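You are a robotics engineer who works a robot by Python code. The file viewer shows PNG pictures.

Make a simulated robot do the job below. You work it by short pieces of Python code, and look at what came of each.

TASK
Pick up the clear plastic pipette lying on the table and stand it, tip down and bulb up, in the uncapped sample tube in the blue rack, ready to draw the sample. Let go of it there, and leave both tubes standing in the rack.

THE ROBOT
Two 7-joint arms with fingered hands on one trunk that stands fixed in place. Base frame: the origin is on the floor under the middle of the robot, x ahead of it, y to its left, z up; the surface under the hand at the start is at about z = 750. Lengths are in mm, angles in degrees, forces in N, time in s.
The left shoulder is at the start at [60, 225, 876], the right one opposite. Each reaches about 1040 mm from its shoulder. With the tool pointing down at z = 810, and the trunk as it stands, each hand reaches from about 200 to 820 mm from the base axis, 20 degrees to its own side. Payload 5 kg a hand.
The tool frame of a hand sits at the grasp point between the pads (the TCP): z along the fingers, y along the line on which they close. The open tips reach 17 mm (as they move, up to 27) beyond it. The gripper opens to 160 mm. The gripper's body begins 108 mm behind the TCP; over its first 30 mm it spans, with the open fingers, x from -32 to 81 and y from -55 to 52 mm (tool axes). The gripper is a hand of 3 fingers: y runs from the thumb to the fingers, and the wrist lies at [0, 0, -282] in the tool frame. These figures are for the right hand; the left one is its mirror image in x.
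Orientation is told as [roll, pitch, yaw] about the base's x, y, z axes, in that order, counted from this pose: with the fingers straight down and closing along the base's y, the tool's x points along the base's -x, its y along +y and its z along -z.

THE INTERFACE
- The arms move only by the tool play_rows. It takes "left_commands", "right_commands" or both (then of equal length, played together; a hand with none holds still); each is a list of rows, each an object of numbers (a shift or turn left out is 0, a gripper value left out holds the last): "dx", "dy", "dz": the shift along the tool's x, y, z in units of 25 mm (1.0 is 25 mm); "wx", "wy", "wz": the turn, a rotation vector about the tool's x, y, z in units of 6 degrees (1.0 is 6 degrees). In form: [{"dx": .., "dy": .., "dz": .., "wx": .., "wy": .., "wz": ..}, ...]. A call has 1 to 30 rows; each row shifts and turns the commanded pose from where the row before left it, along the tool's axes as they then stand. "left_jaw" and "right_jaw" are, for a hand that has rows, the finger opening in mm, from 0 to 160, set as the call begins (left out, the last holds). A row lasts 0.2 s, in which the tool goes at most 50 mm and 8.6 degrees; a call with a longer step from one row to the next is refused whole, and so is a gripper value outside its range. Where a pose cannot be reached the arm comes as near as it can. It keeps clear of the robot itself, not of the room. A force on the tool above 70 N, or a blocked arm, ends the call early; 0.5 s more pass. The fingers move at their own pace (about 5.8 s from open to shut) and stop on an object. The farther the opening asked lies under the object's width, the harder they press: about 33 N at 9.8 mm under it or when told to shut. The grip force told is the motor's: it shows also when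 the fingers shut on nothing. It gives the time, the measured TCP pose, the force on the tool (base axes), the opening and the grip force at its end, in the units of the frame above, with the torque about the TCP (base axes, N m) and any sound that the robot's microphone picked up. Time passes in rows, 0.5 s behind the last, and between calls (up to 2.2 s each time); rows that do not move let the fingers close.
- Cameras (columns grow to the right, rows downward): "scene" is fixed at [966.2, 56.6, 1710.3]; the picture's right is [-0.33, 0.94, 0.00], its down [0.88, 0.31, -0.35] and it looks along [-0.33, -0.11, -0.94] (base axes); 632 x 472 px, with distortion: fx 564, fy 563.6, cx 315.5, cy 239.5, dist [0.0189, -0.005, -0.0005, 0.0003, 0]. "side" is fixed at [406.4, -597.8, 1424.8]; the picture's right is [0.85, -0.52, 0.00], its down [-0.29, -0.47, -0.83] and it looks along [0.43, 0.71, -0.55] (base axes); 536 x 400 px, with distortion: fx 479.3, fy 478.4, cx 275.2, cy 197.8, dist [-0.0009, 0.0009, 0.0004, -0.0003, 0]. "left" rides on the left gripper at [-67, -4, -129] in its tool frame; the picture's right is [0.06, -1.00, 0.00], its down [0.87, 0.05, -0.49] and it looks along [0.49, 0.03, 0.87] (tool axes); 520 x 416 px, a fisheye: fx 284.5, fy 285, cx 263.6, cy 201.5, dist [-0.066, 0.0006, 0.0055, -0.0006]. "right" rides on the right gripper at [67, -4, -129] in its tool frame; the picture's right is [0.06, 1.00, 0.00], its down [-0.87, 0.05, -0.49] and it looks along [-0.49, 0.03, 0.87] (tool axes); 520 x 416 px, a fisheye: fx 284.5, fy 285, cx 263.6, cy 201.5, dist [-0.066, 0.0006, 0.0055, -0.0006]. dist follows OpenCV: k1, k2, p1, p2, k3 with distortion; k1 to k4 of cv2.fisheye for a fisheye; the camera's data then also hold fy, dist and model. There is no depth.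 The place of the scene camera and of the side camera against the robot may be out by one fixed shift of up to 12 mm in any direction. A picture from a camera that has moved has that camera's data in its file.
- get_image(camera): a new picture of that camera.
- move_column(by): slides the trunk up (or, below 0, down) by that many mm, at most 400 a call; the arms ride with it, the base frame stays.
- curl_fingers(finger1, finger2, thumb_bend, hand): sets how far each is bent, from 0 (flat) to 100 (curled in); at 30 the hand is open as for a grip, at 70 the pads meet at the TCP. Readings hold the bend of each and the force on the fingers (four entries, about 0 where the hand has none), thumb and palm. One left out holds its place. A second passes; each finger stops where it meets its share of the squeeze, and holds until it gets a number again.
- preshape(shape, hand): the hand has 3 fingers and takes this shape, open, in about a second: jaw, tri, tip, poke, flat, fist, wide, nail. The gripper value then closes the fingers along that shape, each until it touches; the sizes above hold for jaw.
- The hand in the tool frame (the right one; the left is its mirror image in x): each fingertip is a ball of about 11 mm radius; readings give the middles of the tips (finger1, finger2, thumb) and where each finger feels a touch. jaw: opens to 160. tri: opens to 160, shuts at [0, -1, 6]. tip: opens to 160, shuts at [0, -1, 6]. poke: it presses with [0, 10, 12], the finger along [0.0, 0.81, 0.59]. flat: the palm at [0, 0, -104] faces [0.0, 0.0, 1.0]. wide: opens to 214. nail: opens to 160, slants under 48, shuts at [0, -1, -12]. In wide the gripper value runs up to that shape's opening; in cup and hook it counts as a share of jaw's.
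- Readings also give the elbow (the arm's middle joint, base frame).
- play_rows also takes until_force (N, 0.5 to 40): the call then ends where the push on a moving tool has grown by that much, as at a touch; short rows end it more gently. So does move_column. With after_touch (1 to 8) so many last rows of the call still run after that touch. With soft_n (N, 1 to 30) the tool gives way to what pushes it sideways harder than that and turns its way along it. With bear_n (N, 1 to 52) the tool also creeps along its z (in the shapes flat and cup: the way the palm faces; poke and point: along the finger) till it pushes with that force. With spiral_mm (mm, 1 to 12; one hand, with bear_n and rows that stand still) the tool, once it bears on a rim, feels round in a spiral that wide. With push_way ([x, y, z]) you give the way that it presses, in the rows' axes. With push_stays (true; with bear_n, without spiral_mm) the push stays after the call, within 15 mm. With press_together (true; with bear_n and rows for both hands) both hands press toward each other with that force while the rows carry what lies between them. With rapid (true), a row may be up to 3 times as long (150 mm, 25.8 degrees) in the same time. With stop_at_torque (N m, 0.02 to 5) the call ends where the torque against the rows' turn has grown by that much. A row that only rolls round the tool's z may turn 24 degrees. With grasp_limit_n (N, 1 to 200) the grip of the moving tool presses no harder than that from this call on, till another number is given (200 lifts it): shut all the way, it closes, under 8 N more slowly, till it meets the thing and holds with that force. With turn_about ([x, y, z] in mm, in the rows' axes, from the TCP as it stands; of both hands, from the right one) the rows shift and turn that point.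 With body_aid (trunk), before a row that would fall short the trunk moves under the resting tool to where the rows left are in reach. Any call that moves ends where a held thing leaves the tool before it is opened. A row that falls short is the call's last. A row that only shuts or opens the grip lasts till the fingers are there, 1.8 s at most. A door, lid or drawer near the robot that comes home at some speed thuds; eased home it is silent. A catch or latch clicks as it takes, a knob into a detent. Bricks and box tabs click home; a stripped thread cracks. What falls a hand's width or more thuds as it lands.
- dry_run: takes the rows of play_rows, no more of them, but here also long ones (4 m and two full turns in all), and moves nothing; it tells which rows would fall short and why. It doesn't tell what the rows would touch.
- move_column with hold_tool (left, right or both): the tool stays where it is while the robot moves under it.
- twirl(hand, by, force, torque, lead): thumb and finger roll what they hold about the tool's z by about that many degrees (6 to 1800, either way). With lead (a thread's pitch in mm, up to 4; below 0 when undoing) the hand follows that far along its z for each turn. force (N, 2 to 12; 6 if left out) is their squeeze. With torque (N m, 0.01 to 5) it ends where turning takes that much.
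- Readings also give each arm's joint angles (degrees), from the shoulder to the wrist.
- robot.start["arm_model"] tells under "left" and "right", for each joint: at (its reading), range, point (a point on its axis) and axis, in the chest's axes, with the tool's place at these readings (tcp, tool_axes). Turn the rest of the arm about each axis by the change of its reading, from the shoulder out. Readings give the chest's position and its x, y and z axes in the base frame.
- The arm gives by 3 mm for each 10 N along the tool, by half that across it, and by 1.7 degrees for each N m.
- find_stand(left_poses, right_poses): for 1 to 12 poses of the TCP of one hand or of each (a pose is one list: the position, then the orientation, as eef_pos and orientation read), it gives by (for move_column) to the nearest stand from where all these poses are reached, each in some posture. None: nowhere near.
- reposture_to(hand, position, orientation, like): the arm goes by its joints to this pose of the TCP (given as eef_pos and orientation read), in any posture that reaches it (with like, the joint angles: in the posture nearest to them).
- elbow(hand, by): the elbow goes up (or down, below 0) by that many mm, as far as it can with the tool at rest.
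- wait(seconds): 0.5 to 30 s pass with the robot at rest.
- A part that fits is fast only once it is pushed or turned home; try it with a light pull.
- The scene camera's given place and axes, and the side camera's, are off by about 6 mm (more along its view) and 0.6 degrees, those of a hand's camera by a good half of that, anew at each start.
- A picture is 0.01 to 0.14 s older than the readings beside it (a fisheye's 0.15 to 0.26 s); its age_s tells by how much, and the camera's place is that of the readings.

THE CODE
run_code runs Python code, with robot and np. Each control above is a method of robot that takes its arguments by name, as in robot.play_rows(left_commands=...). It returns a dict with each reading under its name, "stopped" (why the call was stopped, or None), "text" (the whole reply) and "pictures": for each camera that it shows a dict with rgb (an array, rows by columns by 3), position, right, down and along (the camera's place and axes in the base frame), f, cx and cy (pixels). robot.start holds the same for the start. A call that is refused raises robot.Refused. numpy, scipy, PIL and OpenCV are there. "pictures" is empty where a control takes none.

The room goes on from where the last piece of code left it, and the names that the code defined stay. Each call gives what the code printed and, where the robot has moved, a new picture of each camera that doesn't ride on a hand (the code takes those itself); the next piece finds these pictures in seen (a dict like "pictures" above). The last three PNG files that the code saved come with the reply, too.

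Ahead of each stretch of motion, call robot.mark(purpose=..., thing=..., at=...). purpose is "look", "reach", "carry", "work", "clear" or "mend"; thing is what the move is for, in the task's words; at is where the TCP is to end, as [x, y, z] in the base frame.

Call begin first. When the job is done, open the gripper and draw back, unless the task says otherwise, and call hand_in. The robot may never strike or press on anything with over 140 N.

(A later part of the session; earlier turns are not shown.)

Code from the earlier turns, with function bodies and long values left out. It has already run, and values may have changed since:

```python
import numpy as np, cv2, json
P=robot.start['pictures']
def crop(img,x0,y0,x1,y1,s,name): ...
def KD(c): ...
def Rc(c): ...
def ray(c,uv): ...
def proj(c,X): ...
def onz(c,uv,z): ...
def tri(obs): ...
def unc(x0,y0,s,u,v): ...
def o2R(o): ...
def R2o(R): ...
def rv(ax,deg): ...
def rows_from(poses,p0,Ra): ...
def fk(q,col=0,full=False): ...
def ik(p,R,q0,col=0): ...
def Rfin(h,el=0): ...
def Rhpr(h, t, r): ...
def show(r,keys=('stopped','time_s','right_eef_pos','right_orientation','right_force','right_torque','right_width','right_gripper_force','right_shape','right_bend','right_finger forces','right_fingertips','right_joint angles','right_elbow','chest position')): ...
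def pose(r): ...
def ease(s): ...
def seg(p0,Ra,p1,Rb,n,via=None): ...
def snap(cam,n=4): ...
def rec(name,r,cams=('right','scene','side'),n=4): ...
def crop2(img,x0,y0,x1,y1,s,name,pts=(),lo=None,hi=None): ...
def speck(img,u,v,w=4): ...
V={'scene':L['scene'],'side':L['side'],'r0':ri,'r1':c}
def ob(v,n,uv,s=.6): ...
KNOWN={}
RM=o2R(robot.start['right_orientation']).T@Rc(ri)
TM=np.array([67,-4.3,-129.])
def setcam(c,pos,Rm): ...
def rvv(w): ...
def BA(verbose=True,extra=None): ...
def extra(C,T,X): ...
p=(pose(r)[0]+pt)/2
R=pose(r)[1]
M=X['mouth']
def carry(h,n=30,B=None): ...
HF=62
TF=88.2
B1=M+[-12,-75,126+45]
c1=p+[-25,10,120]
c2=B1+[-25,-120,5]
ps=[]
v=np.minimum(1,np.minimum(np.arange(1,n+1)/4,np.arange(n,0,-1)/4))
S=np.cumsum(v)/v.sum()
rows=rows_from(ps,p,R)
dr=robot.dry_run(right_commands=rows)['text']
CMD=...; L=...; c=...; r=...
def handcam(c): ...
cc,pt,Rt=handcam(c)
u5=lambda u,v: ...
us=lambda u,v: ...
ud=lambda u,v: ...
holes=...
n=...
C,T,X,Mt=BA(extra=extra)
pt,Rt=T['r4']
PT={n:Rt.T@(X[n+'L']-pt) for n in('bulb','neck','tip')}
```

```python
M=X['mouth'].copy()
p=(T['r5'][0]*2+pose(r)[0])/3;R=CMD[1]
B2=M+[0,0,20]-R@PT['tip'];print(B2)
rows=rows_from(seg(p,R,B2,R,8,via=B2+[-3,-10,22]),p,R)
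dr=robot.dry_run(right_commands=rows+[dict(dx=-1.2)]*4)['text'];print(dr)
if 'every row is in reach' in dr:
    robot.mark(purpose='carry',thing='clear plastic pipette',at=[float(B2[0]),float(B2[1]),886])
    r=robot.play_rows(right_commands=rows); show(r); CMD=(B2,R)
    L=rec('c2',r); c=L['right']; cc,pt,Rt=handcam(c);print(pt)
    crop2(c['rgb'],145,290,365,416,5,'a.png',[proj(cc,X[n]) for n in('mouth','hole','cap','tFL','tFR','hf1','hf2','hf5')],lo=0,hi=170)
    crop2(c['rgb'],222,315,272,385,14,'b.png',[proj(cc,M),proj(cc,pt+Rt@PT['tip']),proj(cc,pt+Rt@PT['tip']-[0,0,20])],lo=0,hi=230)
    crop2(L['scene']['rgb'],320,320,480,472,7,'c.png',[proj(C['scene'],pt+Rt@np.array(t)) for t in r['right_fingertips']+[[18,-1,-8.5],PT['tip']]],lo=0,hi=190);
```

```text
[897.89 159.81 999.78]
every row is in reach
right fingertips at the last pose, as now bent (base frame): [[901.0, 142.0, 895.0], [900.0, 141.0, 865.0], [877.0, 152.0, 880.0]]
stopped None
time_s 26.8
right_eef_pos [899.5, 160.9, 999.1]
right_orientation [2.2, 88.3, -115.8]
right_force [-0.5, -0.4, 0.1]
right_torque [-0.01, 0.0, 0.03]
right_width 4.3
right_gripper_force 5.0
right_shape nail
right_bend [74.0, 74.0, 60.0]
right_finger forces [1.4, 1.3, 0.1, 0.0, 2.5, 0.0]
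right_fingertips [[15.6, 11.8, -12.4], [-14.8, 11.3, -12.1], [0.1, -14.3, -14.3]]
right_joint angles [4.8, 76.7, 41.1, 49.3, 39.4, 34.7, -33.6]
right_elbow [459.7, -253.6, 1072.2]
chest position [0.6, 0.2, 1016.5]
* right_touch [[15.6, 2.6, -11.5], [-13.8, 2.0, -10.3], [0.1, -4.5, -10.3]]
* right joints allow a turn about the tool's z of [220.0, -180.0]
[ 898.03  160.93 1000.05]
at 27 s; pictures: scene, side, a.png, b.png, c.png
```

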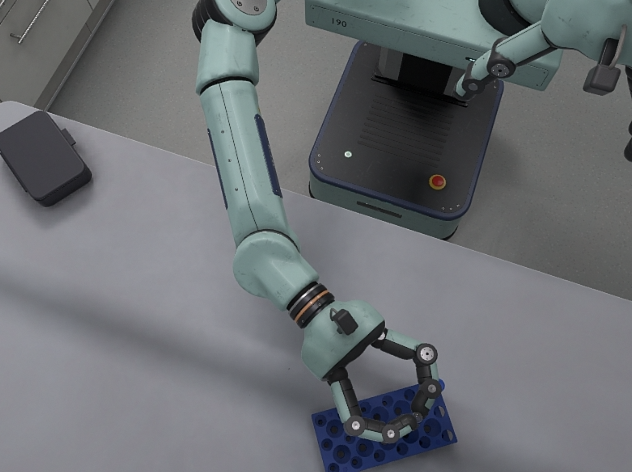

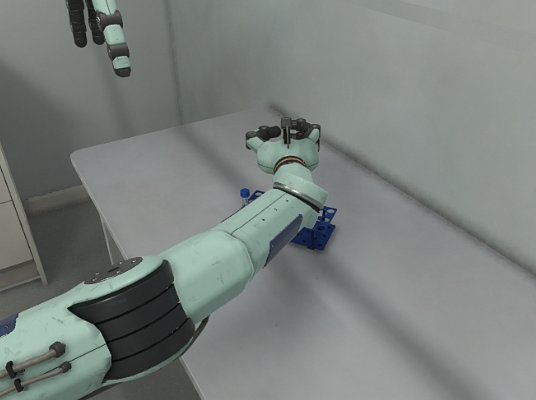

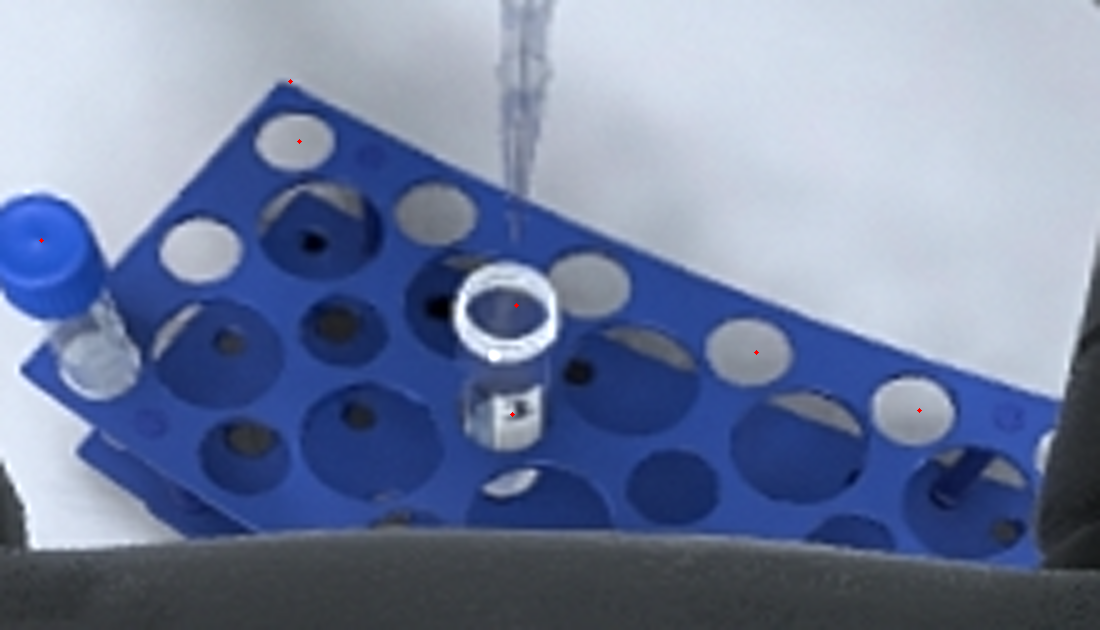

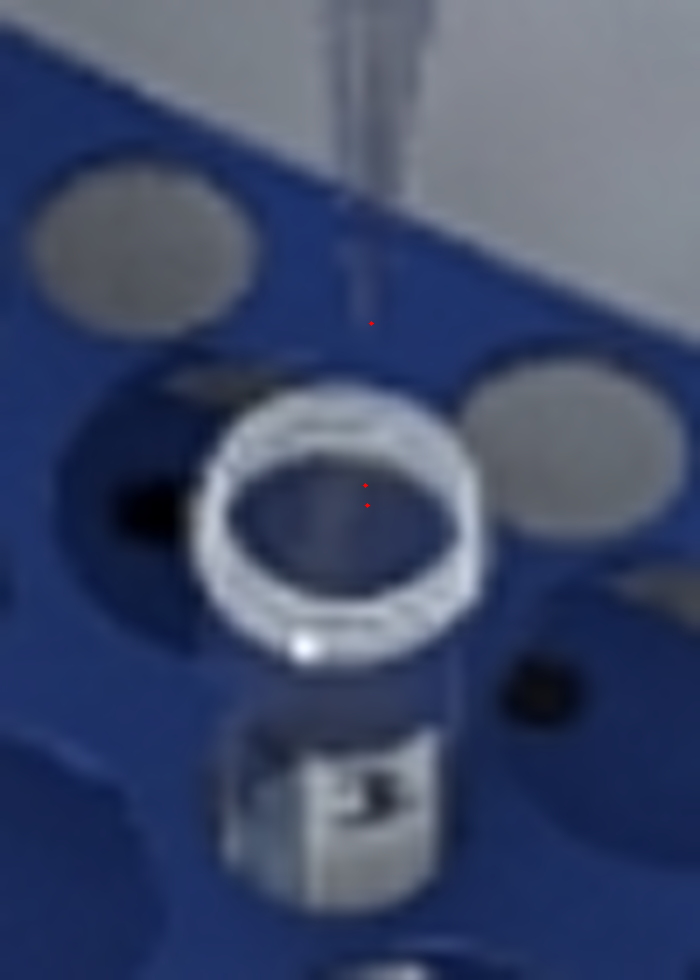

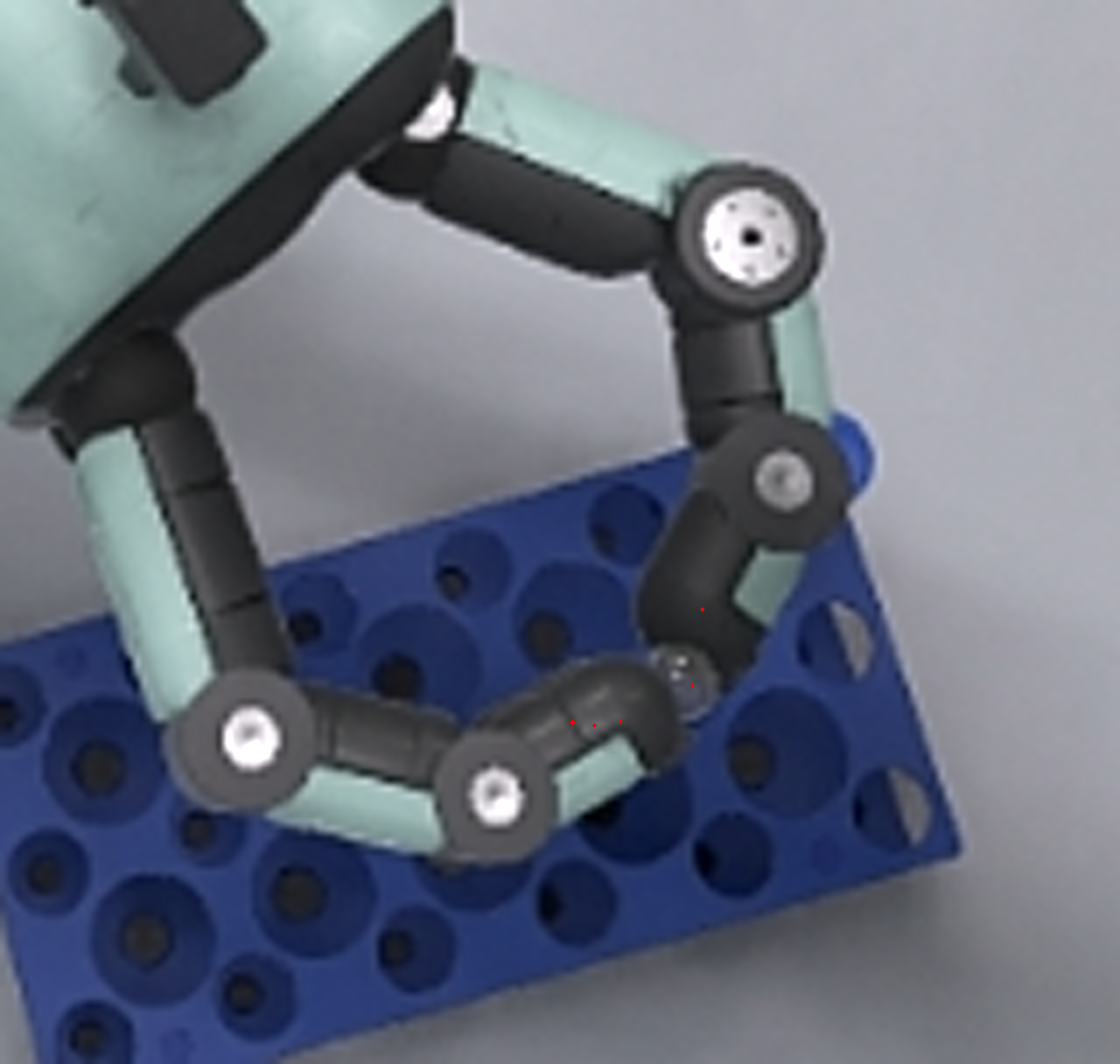

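```python
V['r6']=c
u6=lambda u,v:unc(145,290,5,u,v)
for n,uv in dict(tFL=(284,78),tNL=(19,369),cap=(37,240),hf5=(295,142),hf2=(749,352),hf1=(914,411),hm5=(201,251),hm4=(344,331),hm2=(672,486),hn4=(245,456)).items(): ob('r6',n,u6(*uv),.5)
ob('r6','mouth',unc(222,315,14,340,508))
KNOWN['bulb_6']=('r6',np.array([18,-1,-8.5]));ob('scene','bulb_6',unc(320,320,7,684,681),.8)
C,T,X,Mt=BA(extra=extra,verbose=False)
pt,Rt=T['r4'];PT={n:Rt.T@(X[n+'L']-pt) for n in('bulb','neck','tip')}
pt,Rt=T['r6'];M=X['mouth'].copy();err=M-(pt+Rt@PT['tip']);print(M,PT,pt,err)
if np.linalg.norm(err[:2])<4:
    R=CMD[1];e=np.r_[err[:2],0]
    ps=[(pt+e*min(1,(i+1)/3)-[0,0,5*(i+1)],R) for i in range(10)]
    r=robot.play_rows(right_commands=rows_from(ps,pt,R),until_force=2.5); show(r); CMD=ps[-1]
    L=rec('c3',r); c=L['right']; cc,pt,Rt=handcam(c);print(pt,CMD[0])
    crop2(c['rgb'],190,130,330,380,4,'a.png',lo=0,hi=170)
    crop2(c['rgb'],222,295,272,365,14,'b.png',[proj(cc,M),proj(cc,pt+Rt@PT['tip'])],lo=0,hi=230)
```

```text
[891.99 153.37 852.74] {'bulb': array([19.91, -0.94, -9.31]), 'neck': array([-22.41,  -1.17, -11.5 ]), 'tip': array([-126.31,   -1.35,   -4.89])} [ 898.34  160.63 1000.24] [ -1.43  -0.17 -21.39]
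stopped None
time_s 29.3
right_eef_pos [897.0, 160.5, 949.0]
right_orientation [2.3, 88.3, -115.7]
right_force [0.2, -0.7, -0.4]
right_torque [0.02, 0.01, 0.01]
right_width 3.0
right_gripper_force 5.3
right_shape nail
right_bend [74.0, 74.0, 60.0]
right_finger forces [1.7, 1.7, 0.1, 0.0, 3.5, 0.0]
right_fingertips [[15.3, 10.8, -12.1], [-14.3, 10.3, -12.1], [0.3, -14.3, -13.0]]
right_joint angles [6.7, 81.3, 43.0, 49.0, 39.4, 34.8, -38.7]
right_elbow [462.8, -254.3, 1040.5]
chest position [0.6, 0.3, 1016.5]
* right_touch [[15.4, 2.1, -10.3], [-14.7, 1.0, -10.5], [0.7, -3.7, -10.8]]
* right joints allow a turn about the tool's z of [220.0, -180.0]
[897.4  162.01 949.28] [896.91 160.46 950.24]
at 29 s; pictures: scene, side, a.png, b.png
```

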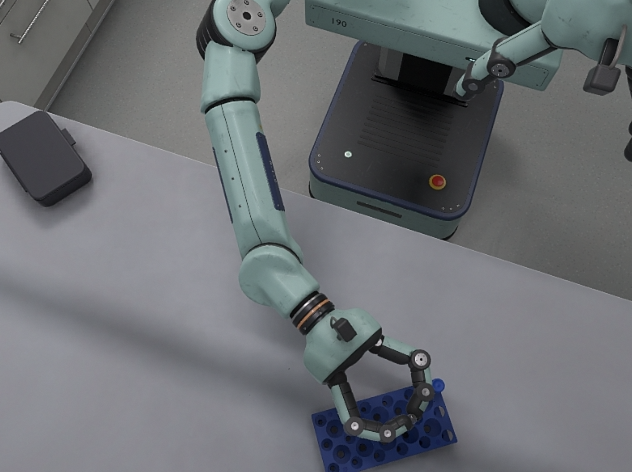

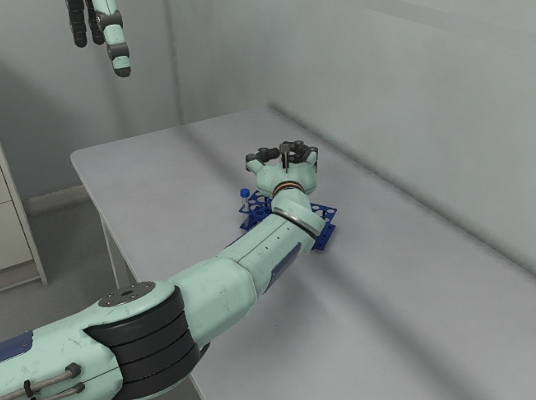

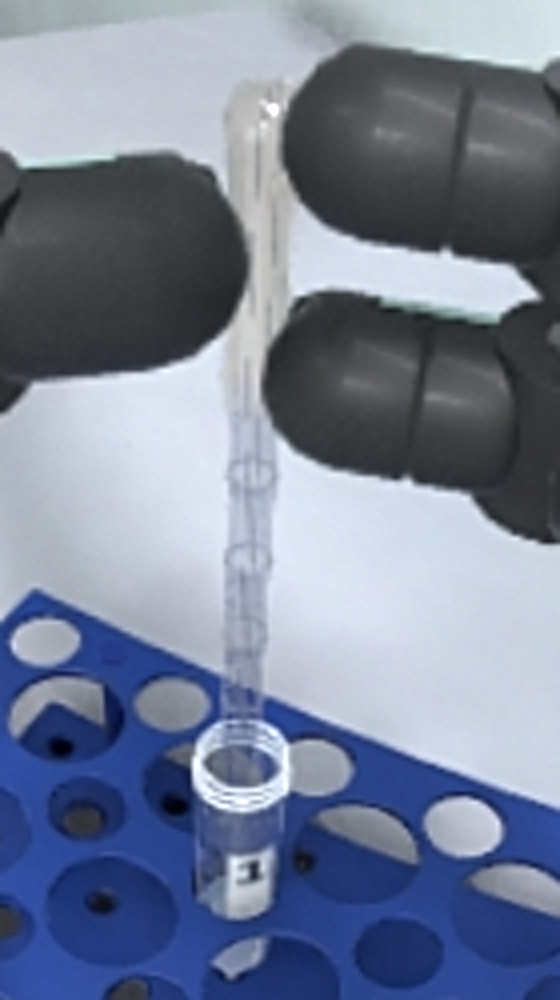

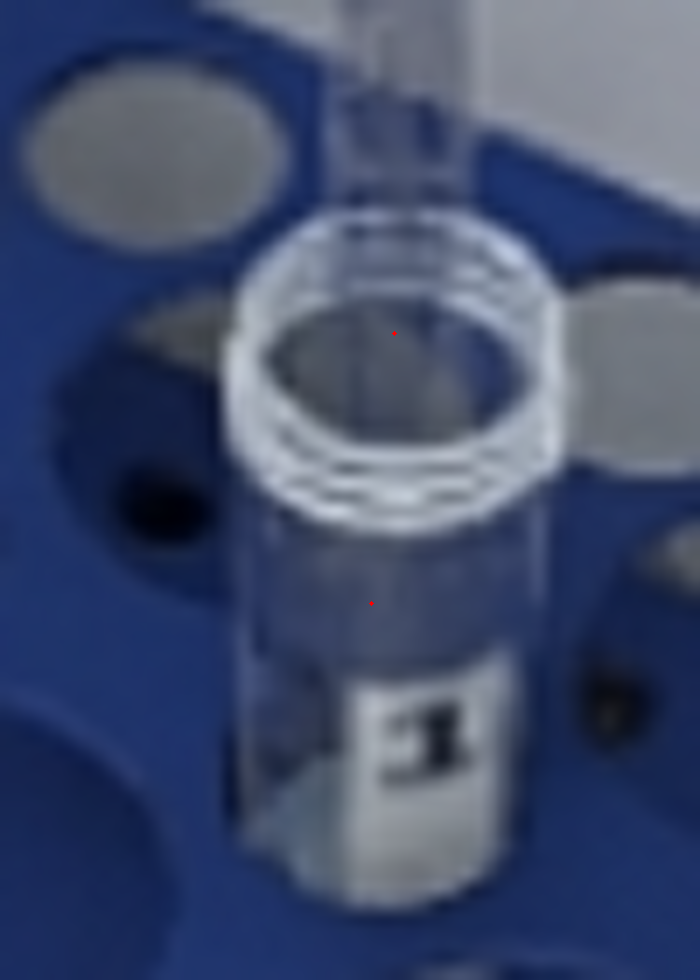

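```python
R=CMD[1];p=CMD[0]
ps=[(p-[0,0,2*(i+1)],R) for i in range(6)]
r=robot.play_rows(right_commands=rows_from(ps,p,R),grasp_limit_n=1.5); show(r); CMD=ps[-1]
L=rec('c4',r); c=L['right']; cc,pt,Rt=handcam(c);print(pt,CMD[0])
crop2(c['rgb'],190,130,330,380,4,'a.png',lo=0,hi=170)
crop2(c['rgb'],222,285,272,360,14,'b.png',[proj(cc,M),proj(cc,pt+Rt@PT['tip'])],lo=20,hi=170);
```

```text
stopped None
time_s 30.8
right_eef_pos [896.8, 162.1, 937.1]
right_orientation [1.7, 88.3, -116.3]
right_force [-0.8, 0.6, 0.6]
right_torque [-0.01, 0.02, -0.01]
right_width 2.2
right_gripper_force 2.1
right_shape nail
right_bend [74.0, 74.0, 60.0]
right_finger forces [1.3, 1.3, 0.1, 0.0, 2.3, 0.0]
right_fingertips [[14.7, 12.1, -11.4], [-15.4, 11.7, -10.3], [-0.5, -14.7, -12.4]]
right_joint angles [6.9, 82.5, 43.1, 48.2, 39.1, 35.2, -39.5]
right_elbow [461.1, -254.1, 1030.9]
chest position [0.6, 0.2, 1016.5]
* right_touch [[15.4, 2.4, -9.9], [-12.5, 2.1, -9.1], [0.4, -4.6, -9.2]]
* right joints allow a turn about the tool's z of [220.0, -180.0]
[897.38 161.05 936.81] [896.91 160.46 938.24]
at 31 s; pictures: scene, side, a.png, b.png
```

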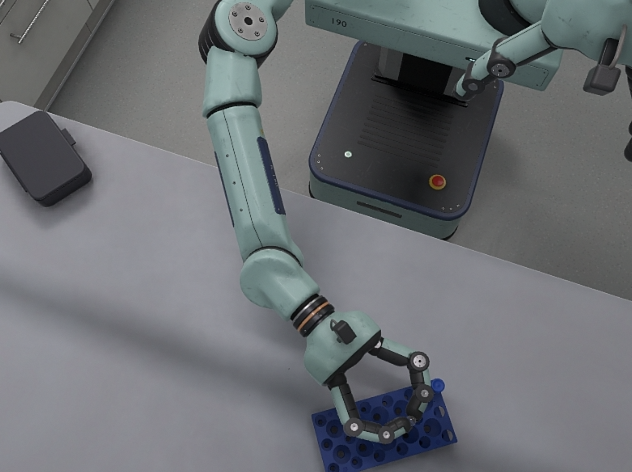

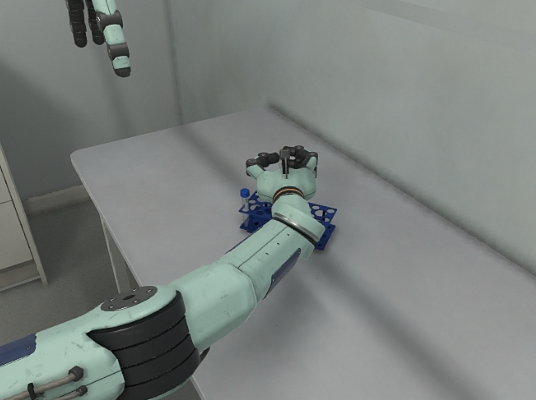

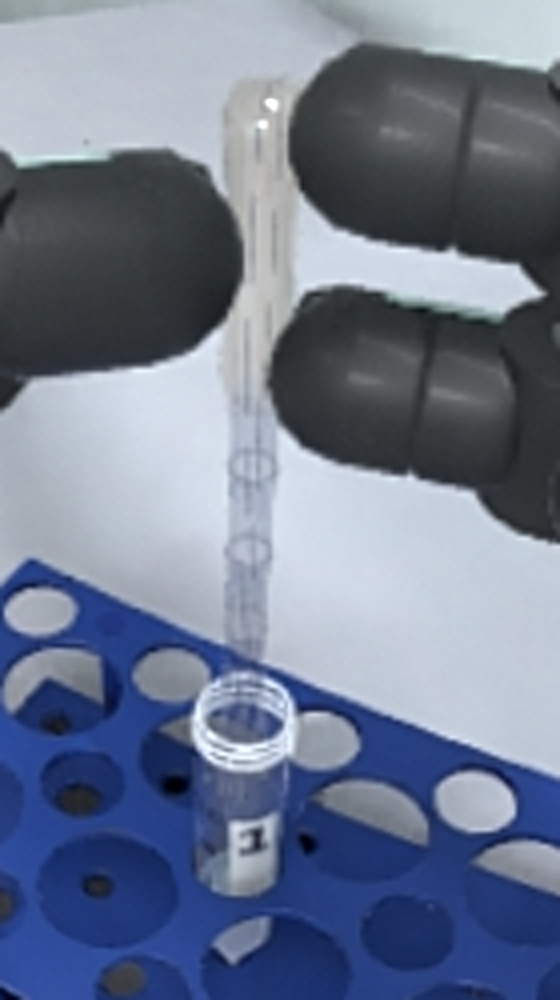

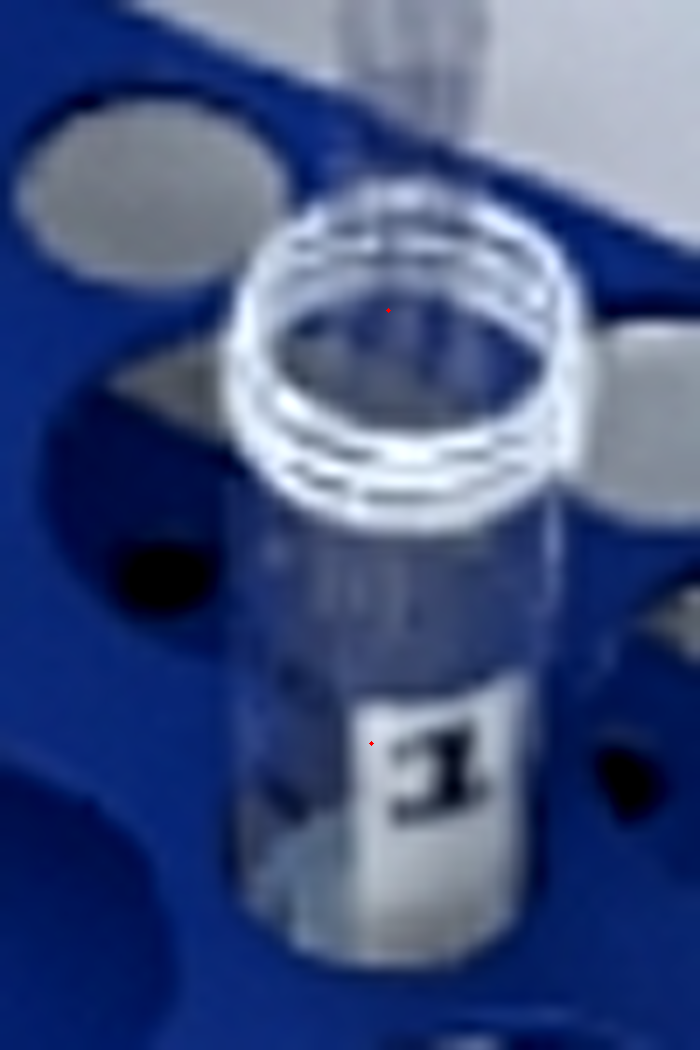

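```python
R=CMD[1];p=CMD[0];zh=Rfin(HF)[:,2]
dz=np.cumsum([4,5,5,5,5,5,5,5,5,4,2.5,1.5])
ps=[(p-zh*2.3*min(1,(i+1)/4)-[0,0,d_],R) for i,d_ in enumerate(dz)]
r=robot.play_rows(right_commands=rows_from(ps,p,R),until_force=2.5); show(r); CMD=ps[-1]
L=rec('c5',r); c=L['right']; cc,pt,Rt=handcam(c);print(pt,CMD[0])
crop(c['rgb'],0,0,520,416,2,'c.png');
crop2(c['rgb'],190,130,330,380,4,'a.png',[proj(cc,M)],lo=0,hi=170)
crop2(L['scene']['rgb'],320,320,480,472,7,'b.png',lo=0,hi=190);
```

```text
stopped None
time_s 33.6
right_eef_pos [896.5, 159.3, 884.6]
right_orientation [3.4, 88.2, -114.9]
right_force [0.7, -0.3, -0.8]
right_torque [-0.01, 0.04, -0.02]
right_width 2.2
right_gripper_force 0.9
right_shape nail
right_bend [74.0, 74.0, 60.0]
right_finger forces [0.9, 1.4, 0.0, 0.0, 2.4, 0.1]
right_fingertips [[14.7, 12.1, -11.4], [-15.4, 11.7, -10.3], [-0.5, -14.7, -12.4]]
right_joint angles [7.9, 87.7, 43.7, 45.2, 38.0, 37.4, -43.5]
right_elbow [462.8, -248.8, 995.2]
chest position [0.6, 0.2, 1016.5]
* right_touch [[15.4, 3.0, -9.8], [-13.1, 1.8, -10.1], [0.4, -5.3, -9.0]]
* right joints allow a turn about the tool's z of [230.0, -170.0]
[896.27 158.33 883.7 ] [895.83 158.42 886.24]
at 34 s; pictures: scene, side, c.png, a.png, b.png
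```

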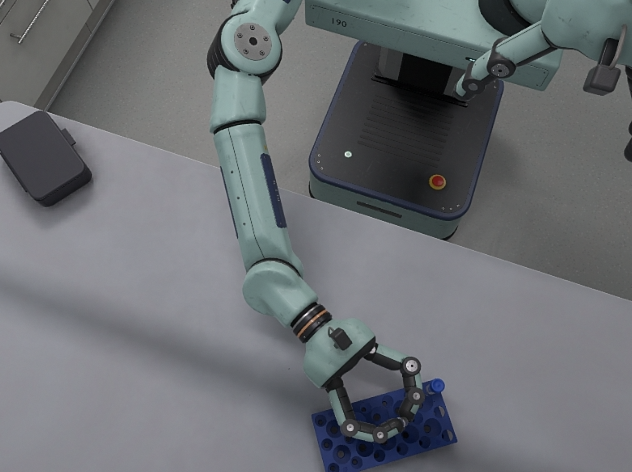

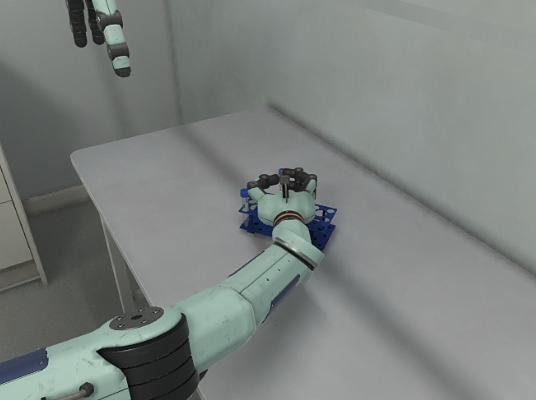

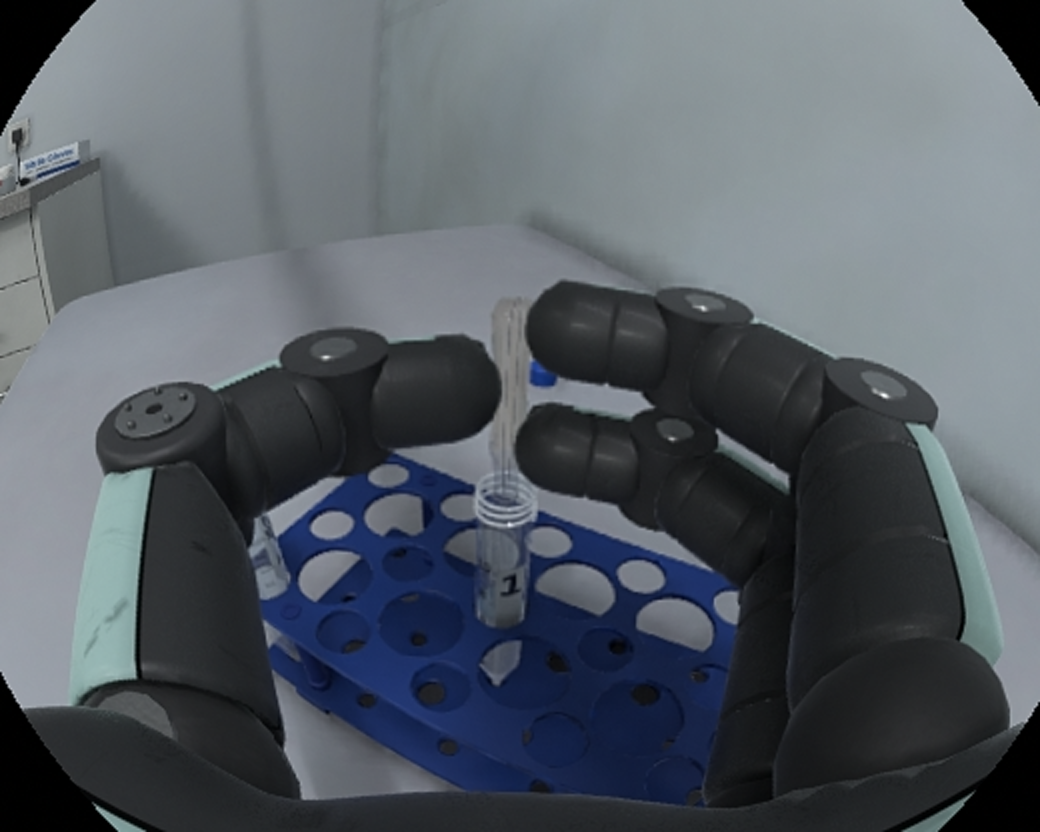

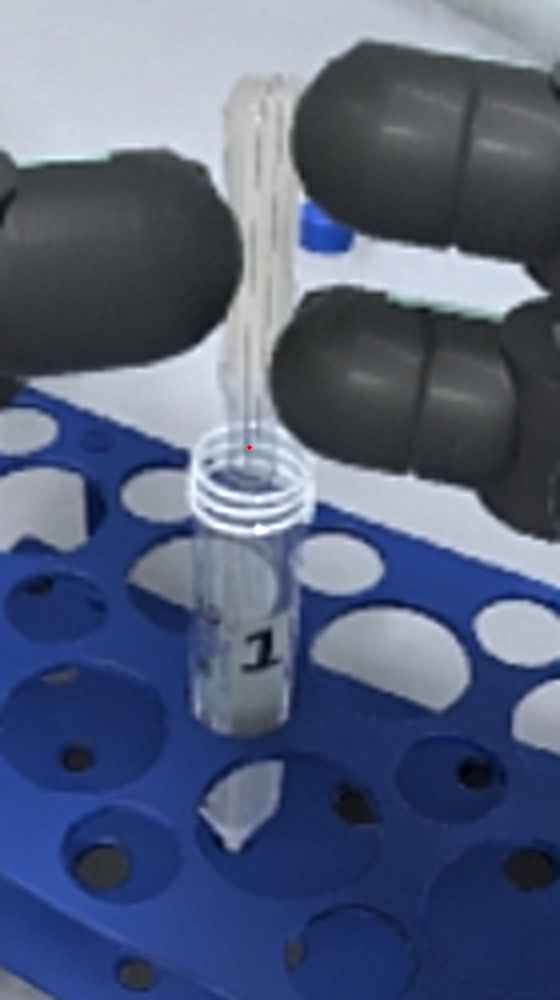

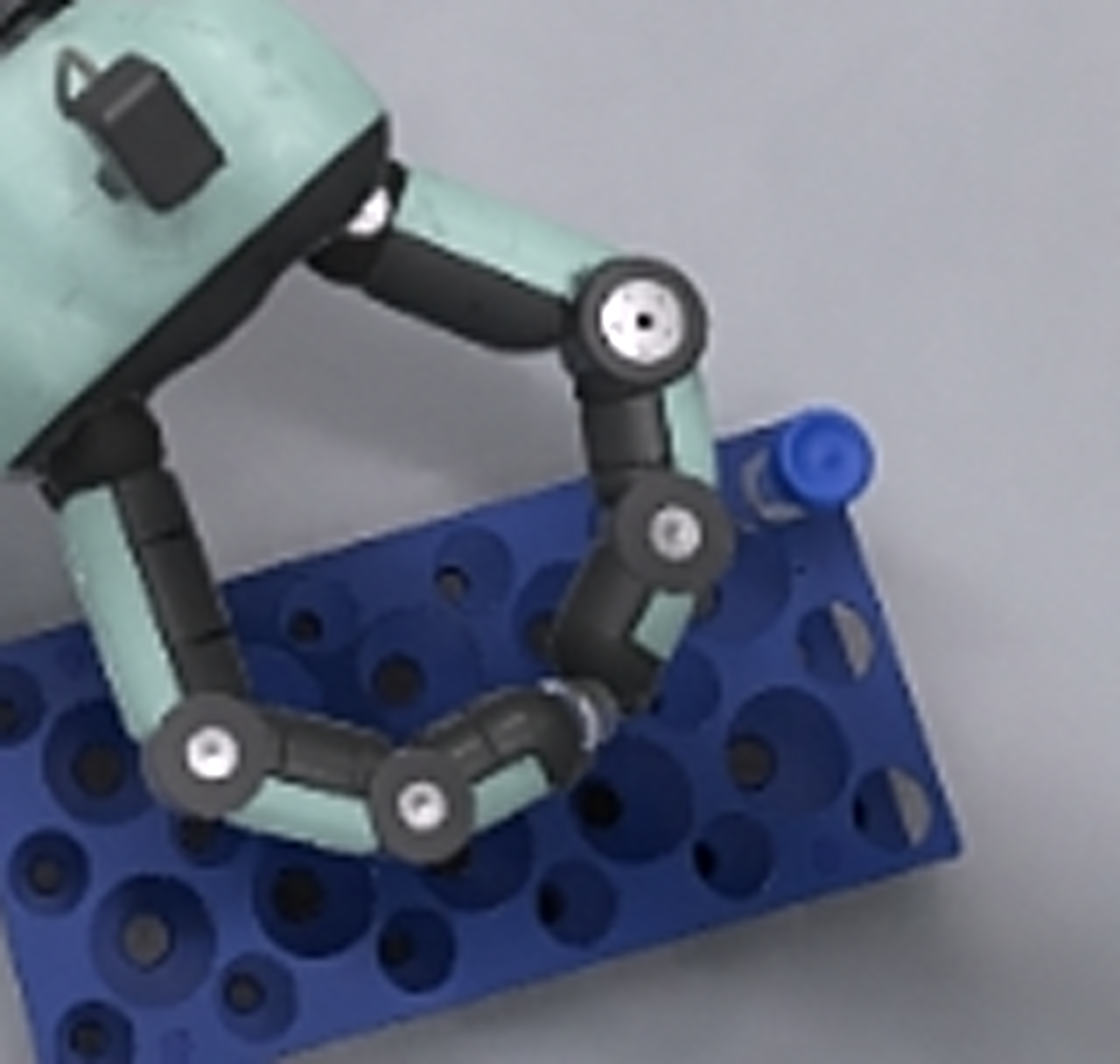

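```python
R=CMD[1];p=CMD[0]
E=p-zh*130+[0,0,110]
robot.mark(purpose='clear',thing='clear plastic pipette',at=[float(a) for a in E])
r=robot.play_rows(right_commands=[{}],right_jaw=38); show(r)
L=rec('rel',r,cams=('right',),n=1); c=L['right']
crop2(c['rgb'],170,130,350,380,4,'a.png',lo=0,hi=170)
if r['right_width']>30 and max(r['right_finger forces'])<0.5:
    rows=rows_from(seg(p,R,E,R,12,via=p-zh*75+[0,0,25]),p,R)
    r=robot.play_rows(right_commands=rows); show(r); CMD=(E,R)
    L=rec('end',r); c=L['right']
    crop2(c['rgb'],170,200,350,350,6,'b.png',lo=0,hi=190)
    crop2(L['scene']['rgb'],320,350,480,472,7,'c.png',lo=0,hi=190);
```

```text
stopped None
time_s 35.3
right_eef_pos [896.4, 159.4, 885.0]
right_orientation [2.3, 88.4, -115.8]
right_force [-0.1, 0.3, -0.2]
right_torque [0.02, 0.0, -0.03]
right_width 37.2
right_gripper_force 0.0
right_shape nail
right_bend [65.0, 65.0, 50.0]
right_finger forces [0.1, 0.0, 0.0, 0.0, 0.1, 0.0]
right_fingertips [[15.0, 29.2, -11.3], [-15.3, 29.6, -11.4], [0.2, -31.2, -12.6]]
right_joint angles [7.9, 87.6, 43.7, 45.3, 38.0, 37.4, -43.5]
right_elbow [462.8, -248.8, 995.2]
chest position [0.5, 0.2, 1016.5]
* right_mean force [0.12, 0.04, 0.07]
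* right joints allow a turn about the tool's z of [230.0, -170.0]
stopped None
time_s 38.1
right_eef_pos [834.7, 44.2, 995.1]
right_orientation [3.3, 88.2, -114.9]
right_force [-0.2, -0.3, 0.2]
right_torque [-0.04, 0.0, -0.01]
right_width 37.1
right_gripper_force 0.1
right_shape nail
right_bend [65.0, 65.0, 50.0]
right_finger forces [0.0, 0.0, 0.0, 0.0, 0.0, 0.1]
right_fingertips [[15.0, 29.2, -11.3], [-15.3, 29.6, -11.4], [0.2, -31.2, -12.6]]
right_joint angles [25.2, 67.4, 50.3, 76.3, 43.4, 30.2, -43.9]
right_elbow [418.3, -398.5, 1093.9]
chest position [0.5, 0.2, 1016.5]
* right joints allow a turn about the tool's z of [230.0, -200.0]
at 38 s; pictures: scene, side, a.png, b.png, c.png
```

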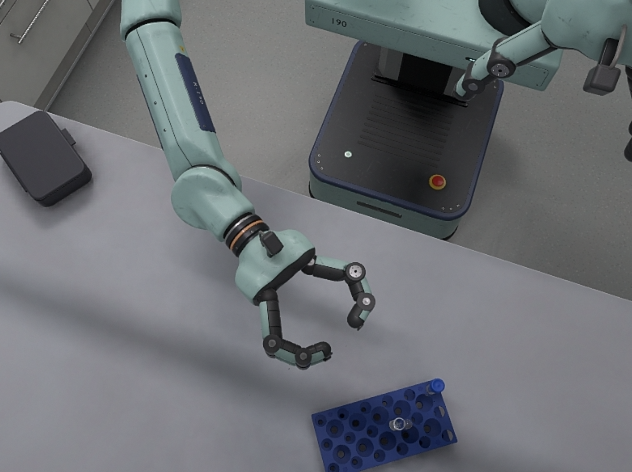

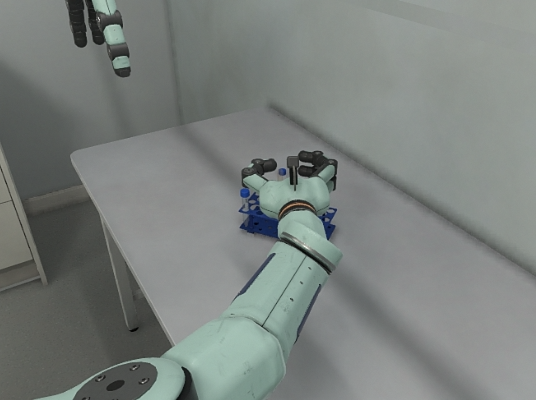

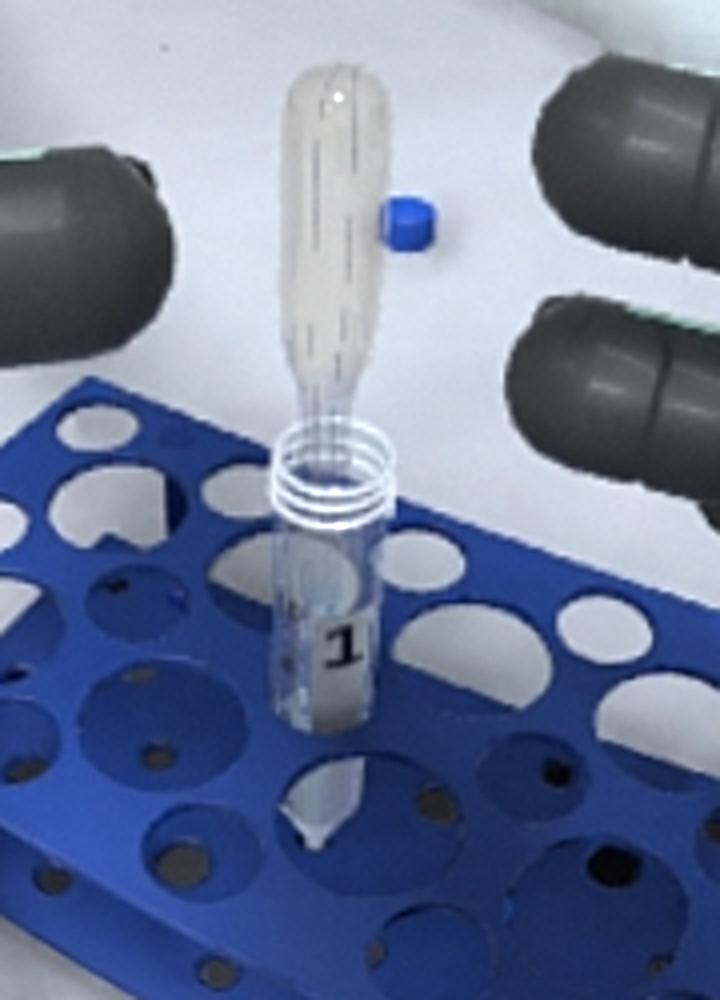

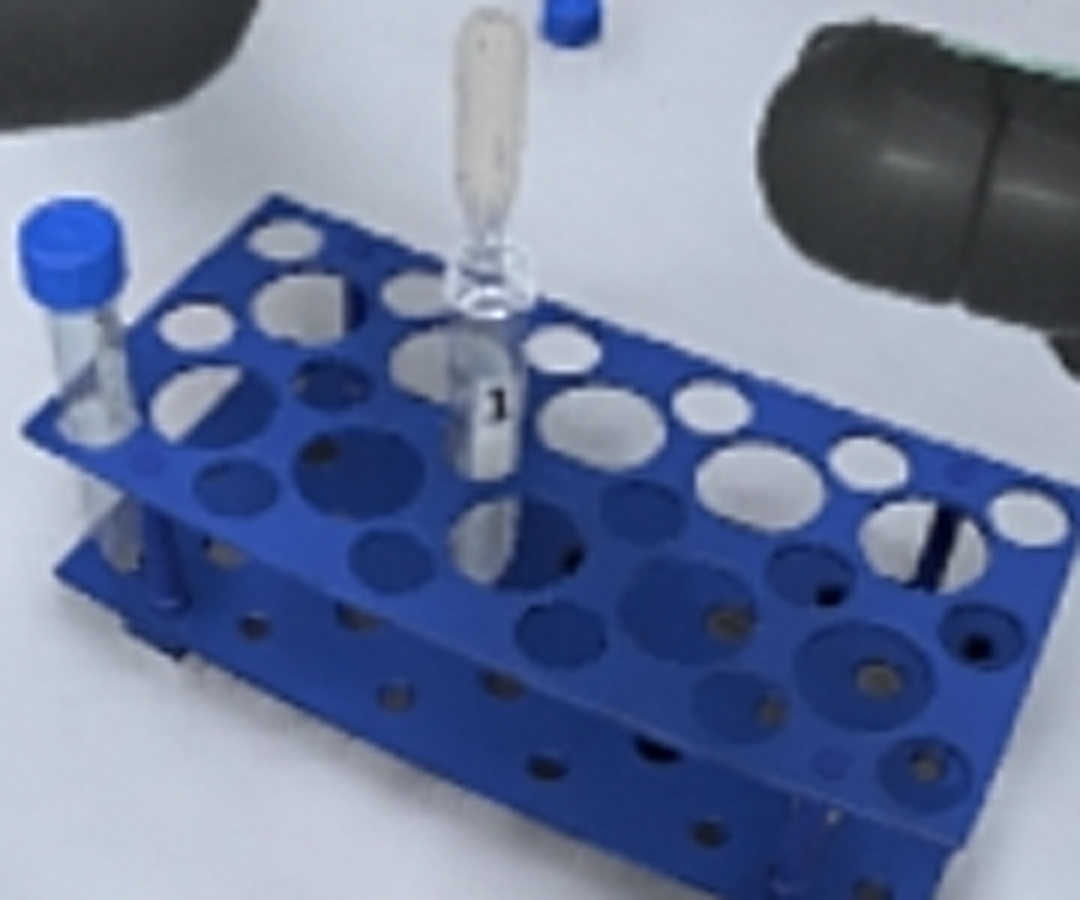

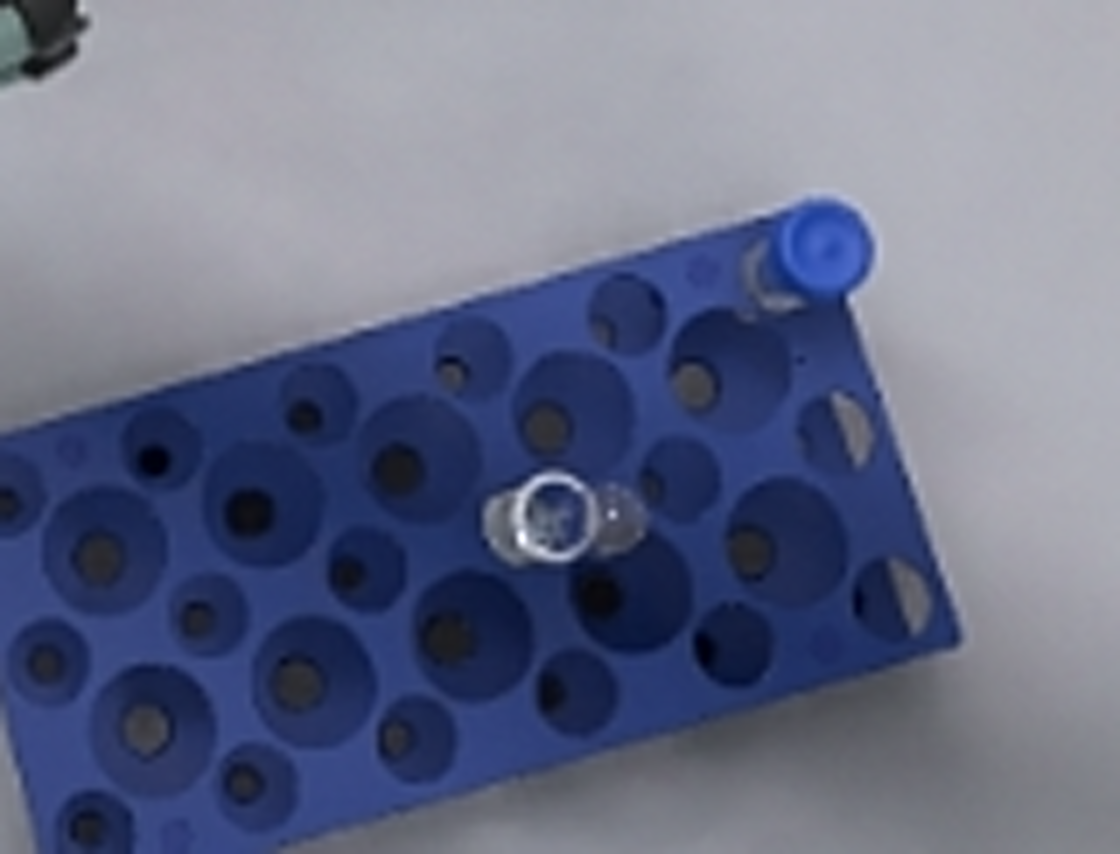

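```python
cc,pt,Rt=handcam(L['right'])
top=tri([(cc,unc(170,200,6,491,14)),(C['scene'],unc(320,350,7,616,519))]);print('bulb top',top,'tip z about',top[0][2]-145,'mouth',M)
a=P['scene']['rgb'][370:472,305:465].mean(2);b=L['scene']['rgb'][370:472,305:465].mean(2)
print('rack shift px',cv2.phaseCorrelate(a,b))
```

```text
bulb top (array([893.08, 159.99, 903.91]), [0.9, 0.9]) tip z about 758.9070002761972 mouth [891.99 153.37 852.74]
rack shift px ((0.0806261391669949, 0.07244467674871657), 0.8779546063698882)
at 38 s; pictures: none, as the robot has not moved
```

Request:
hand_in()

```text
Handed in.
```

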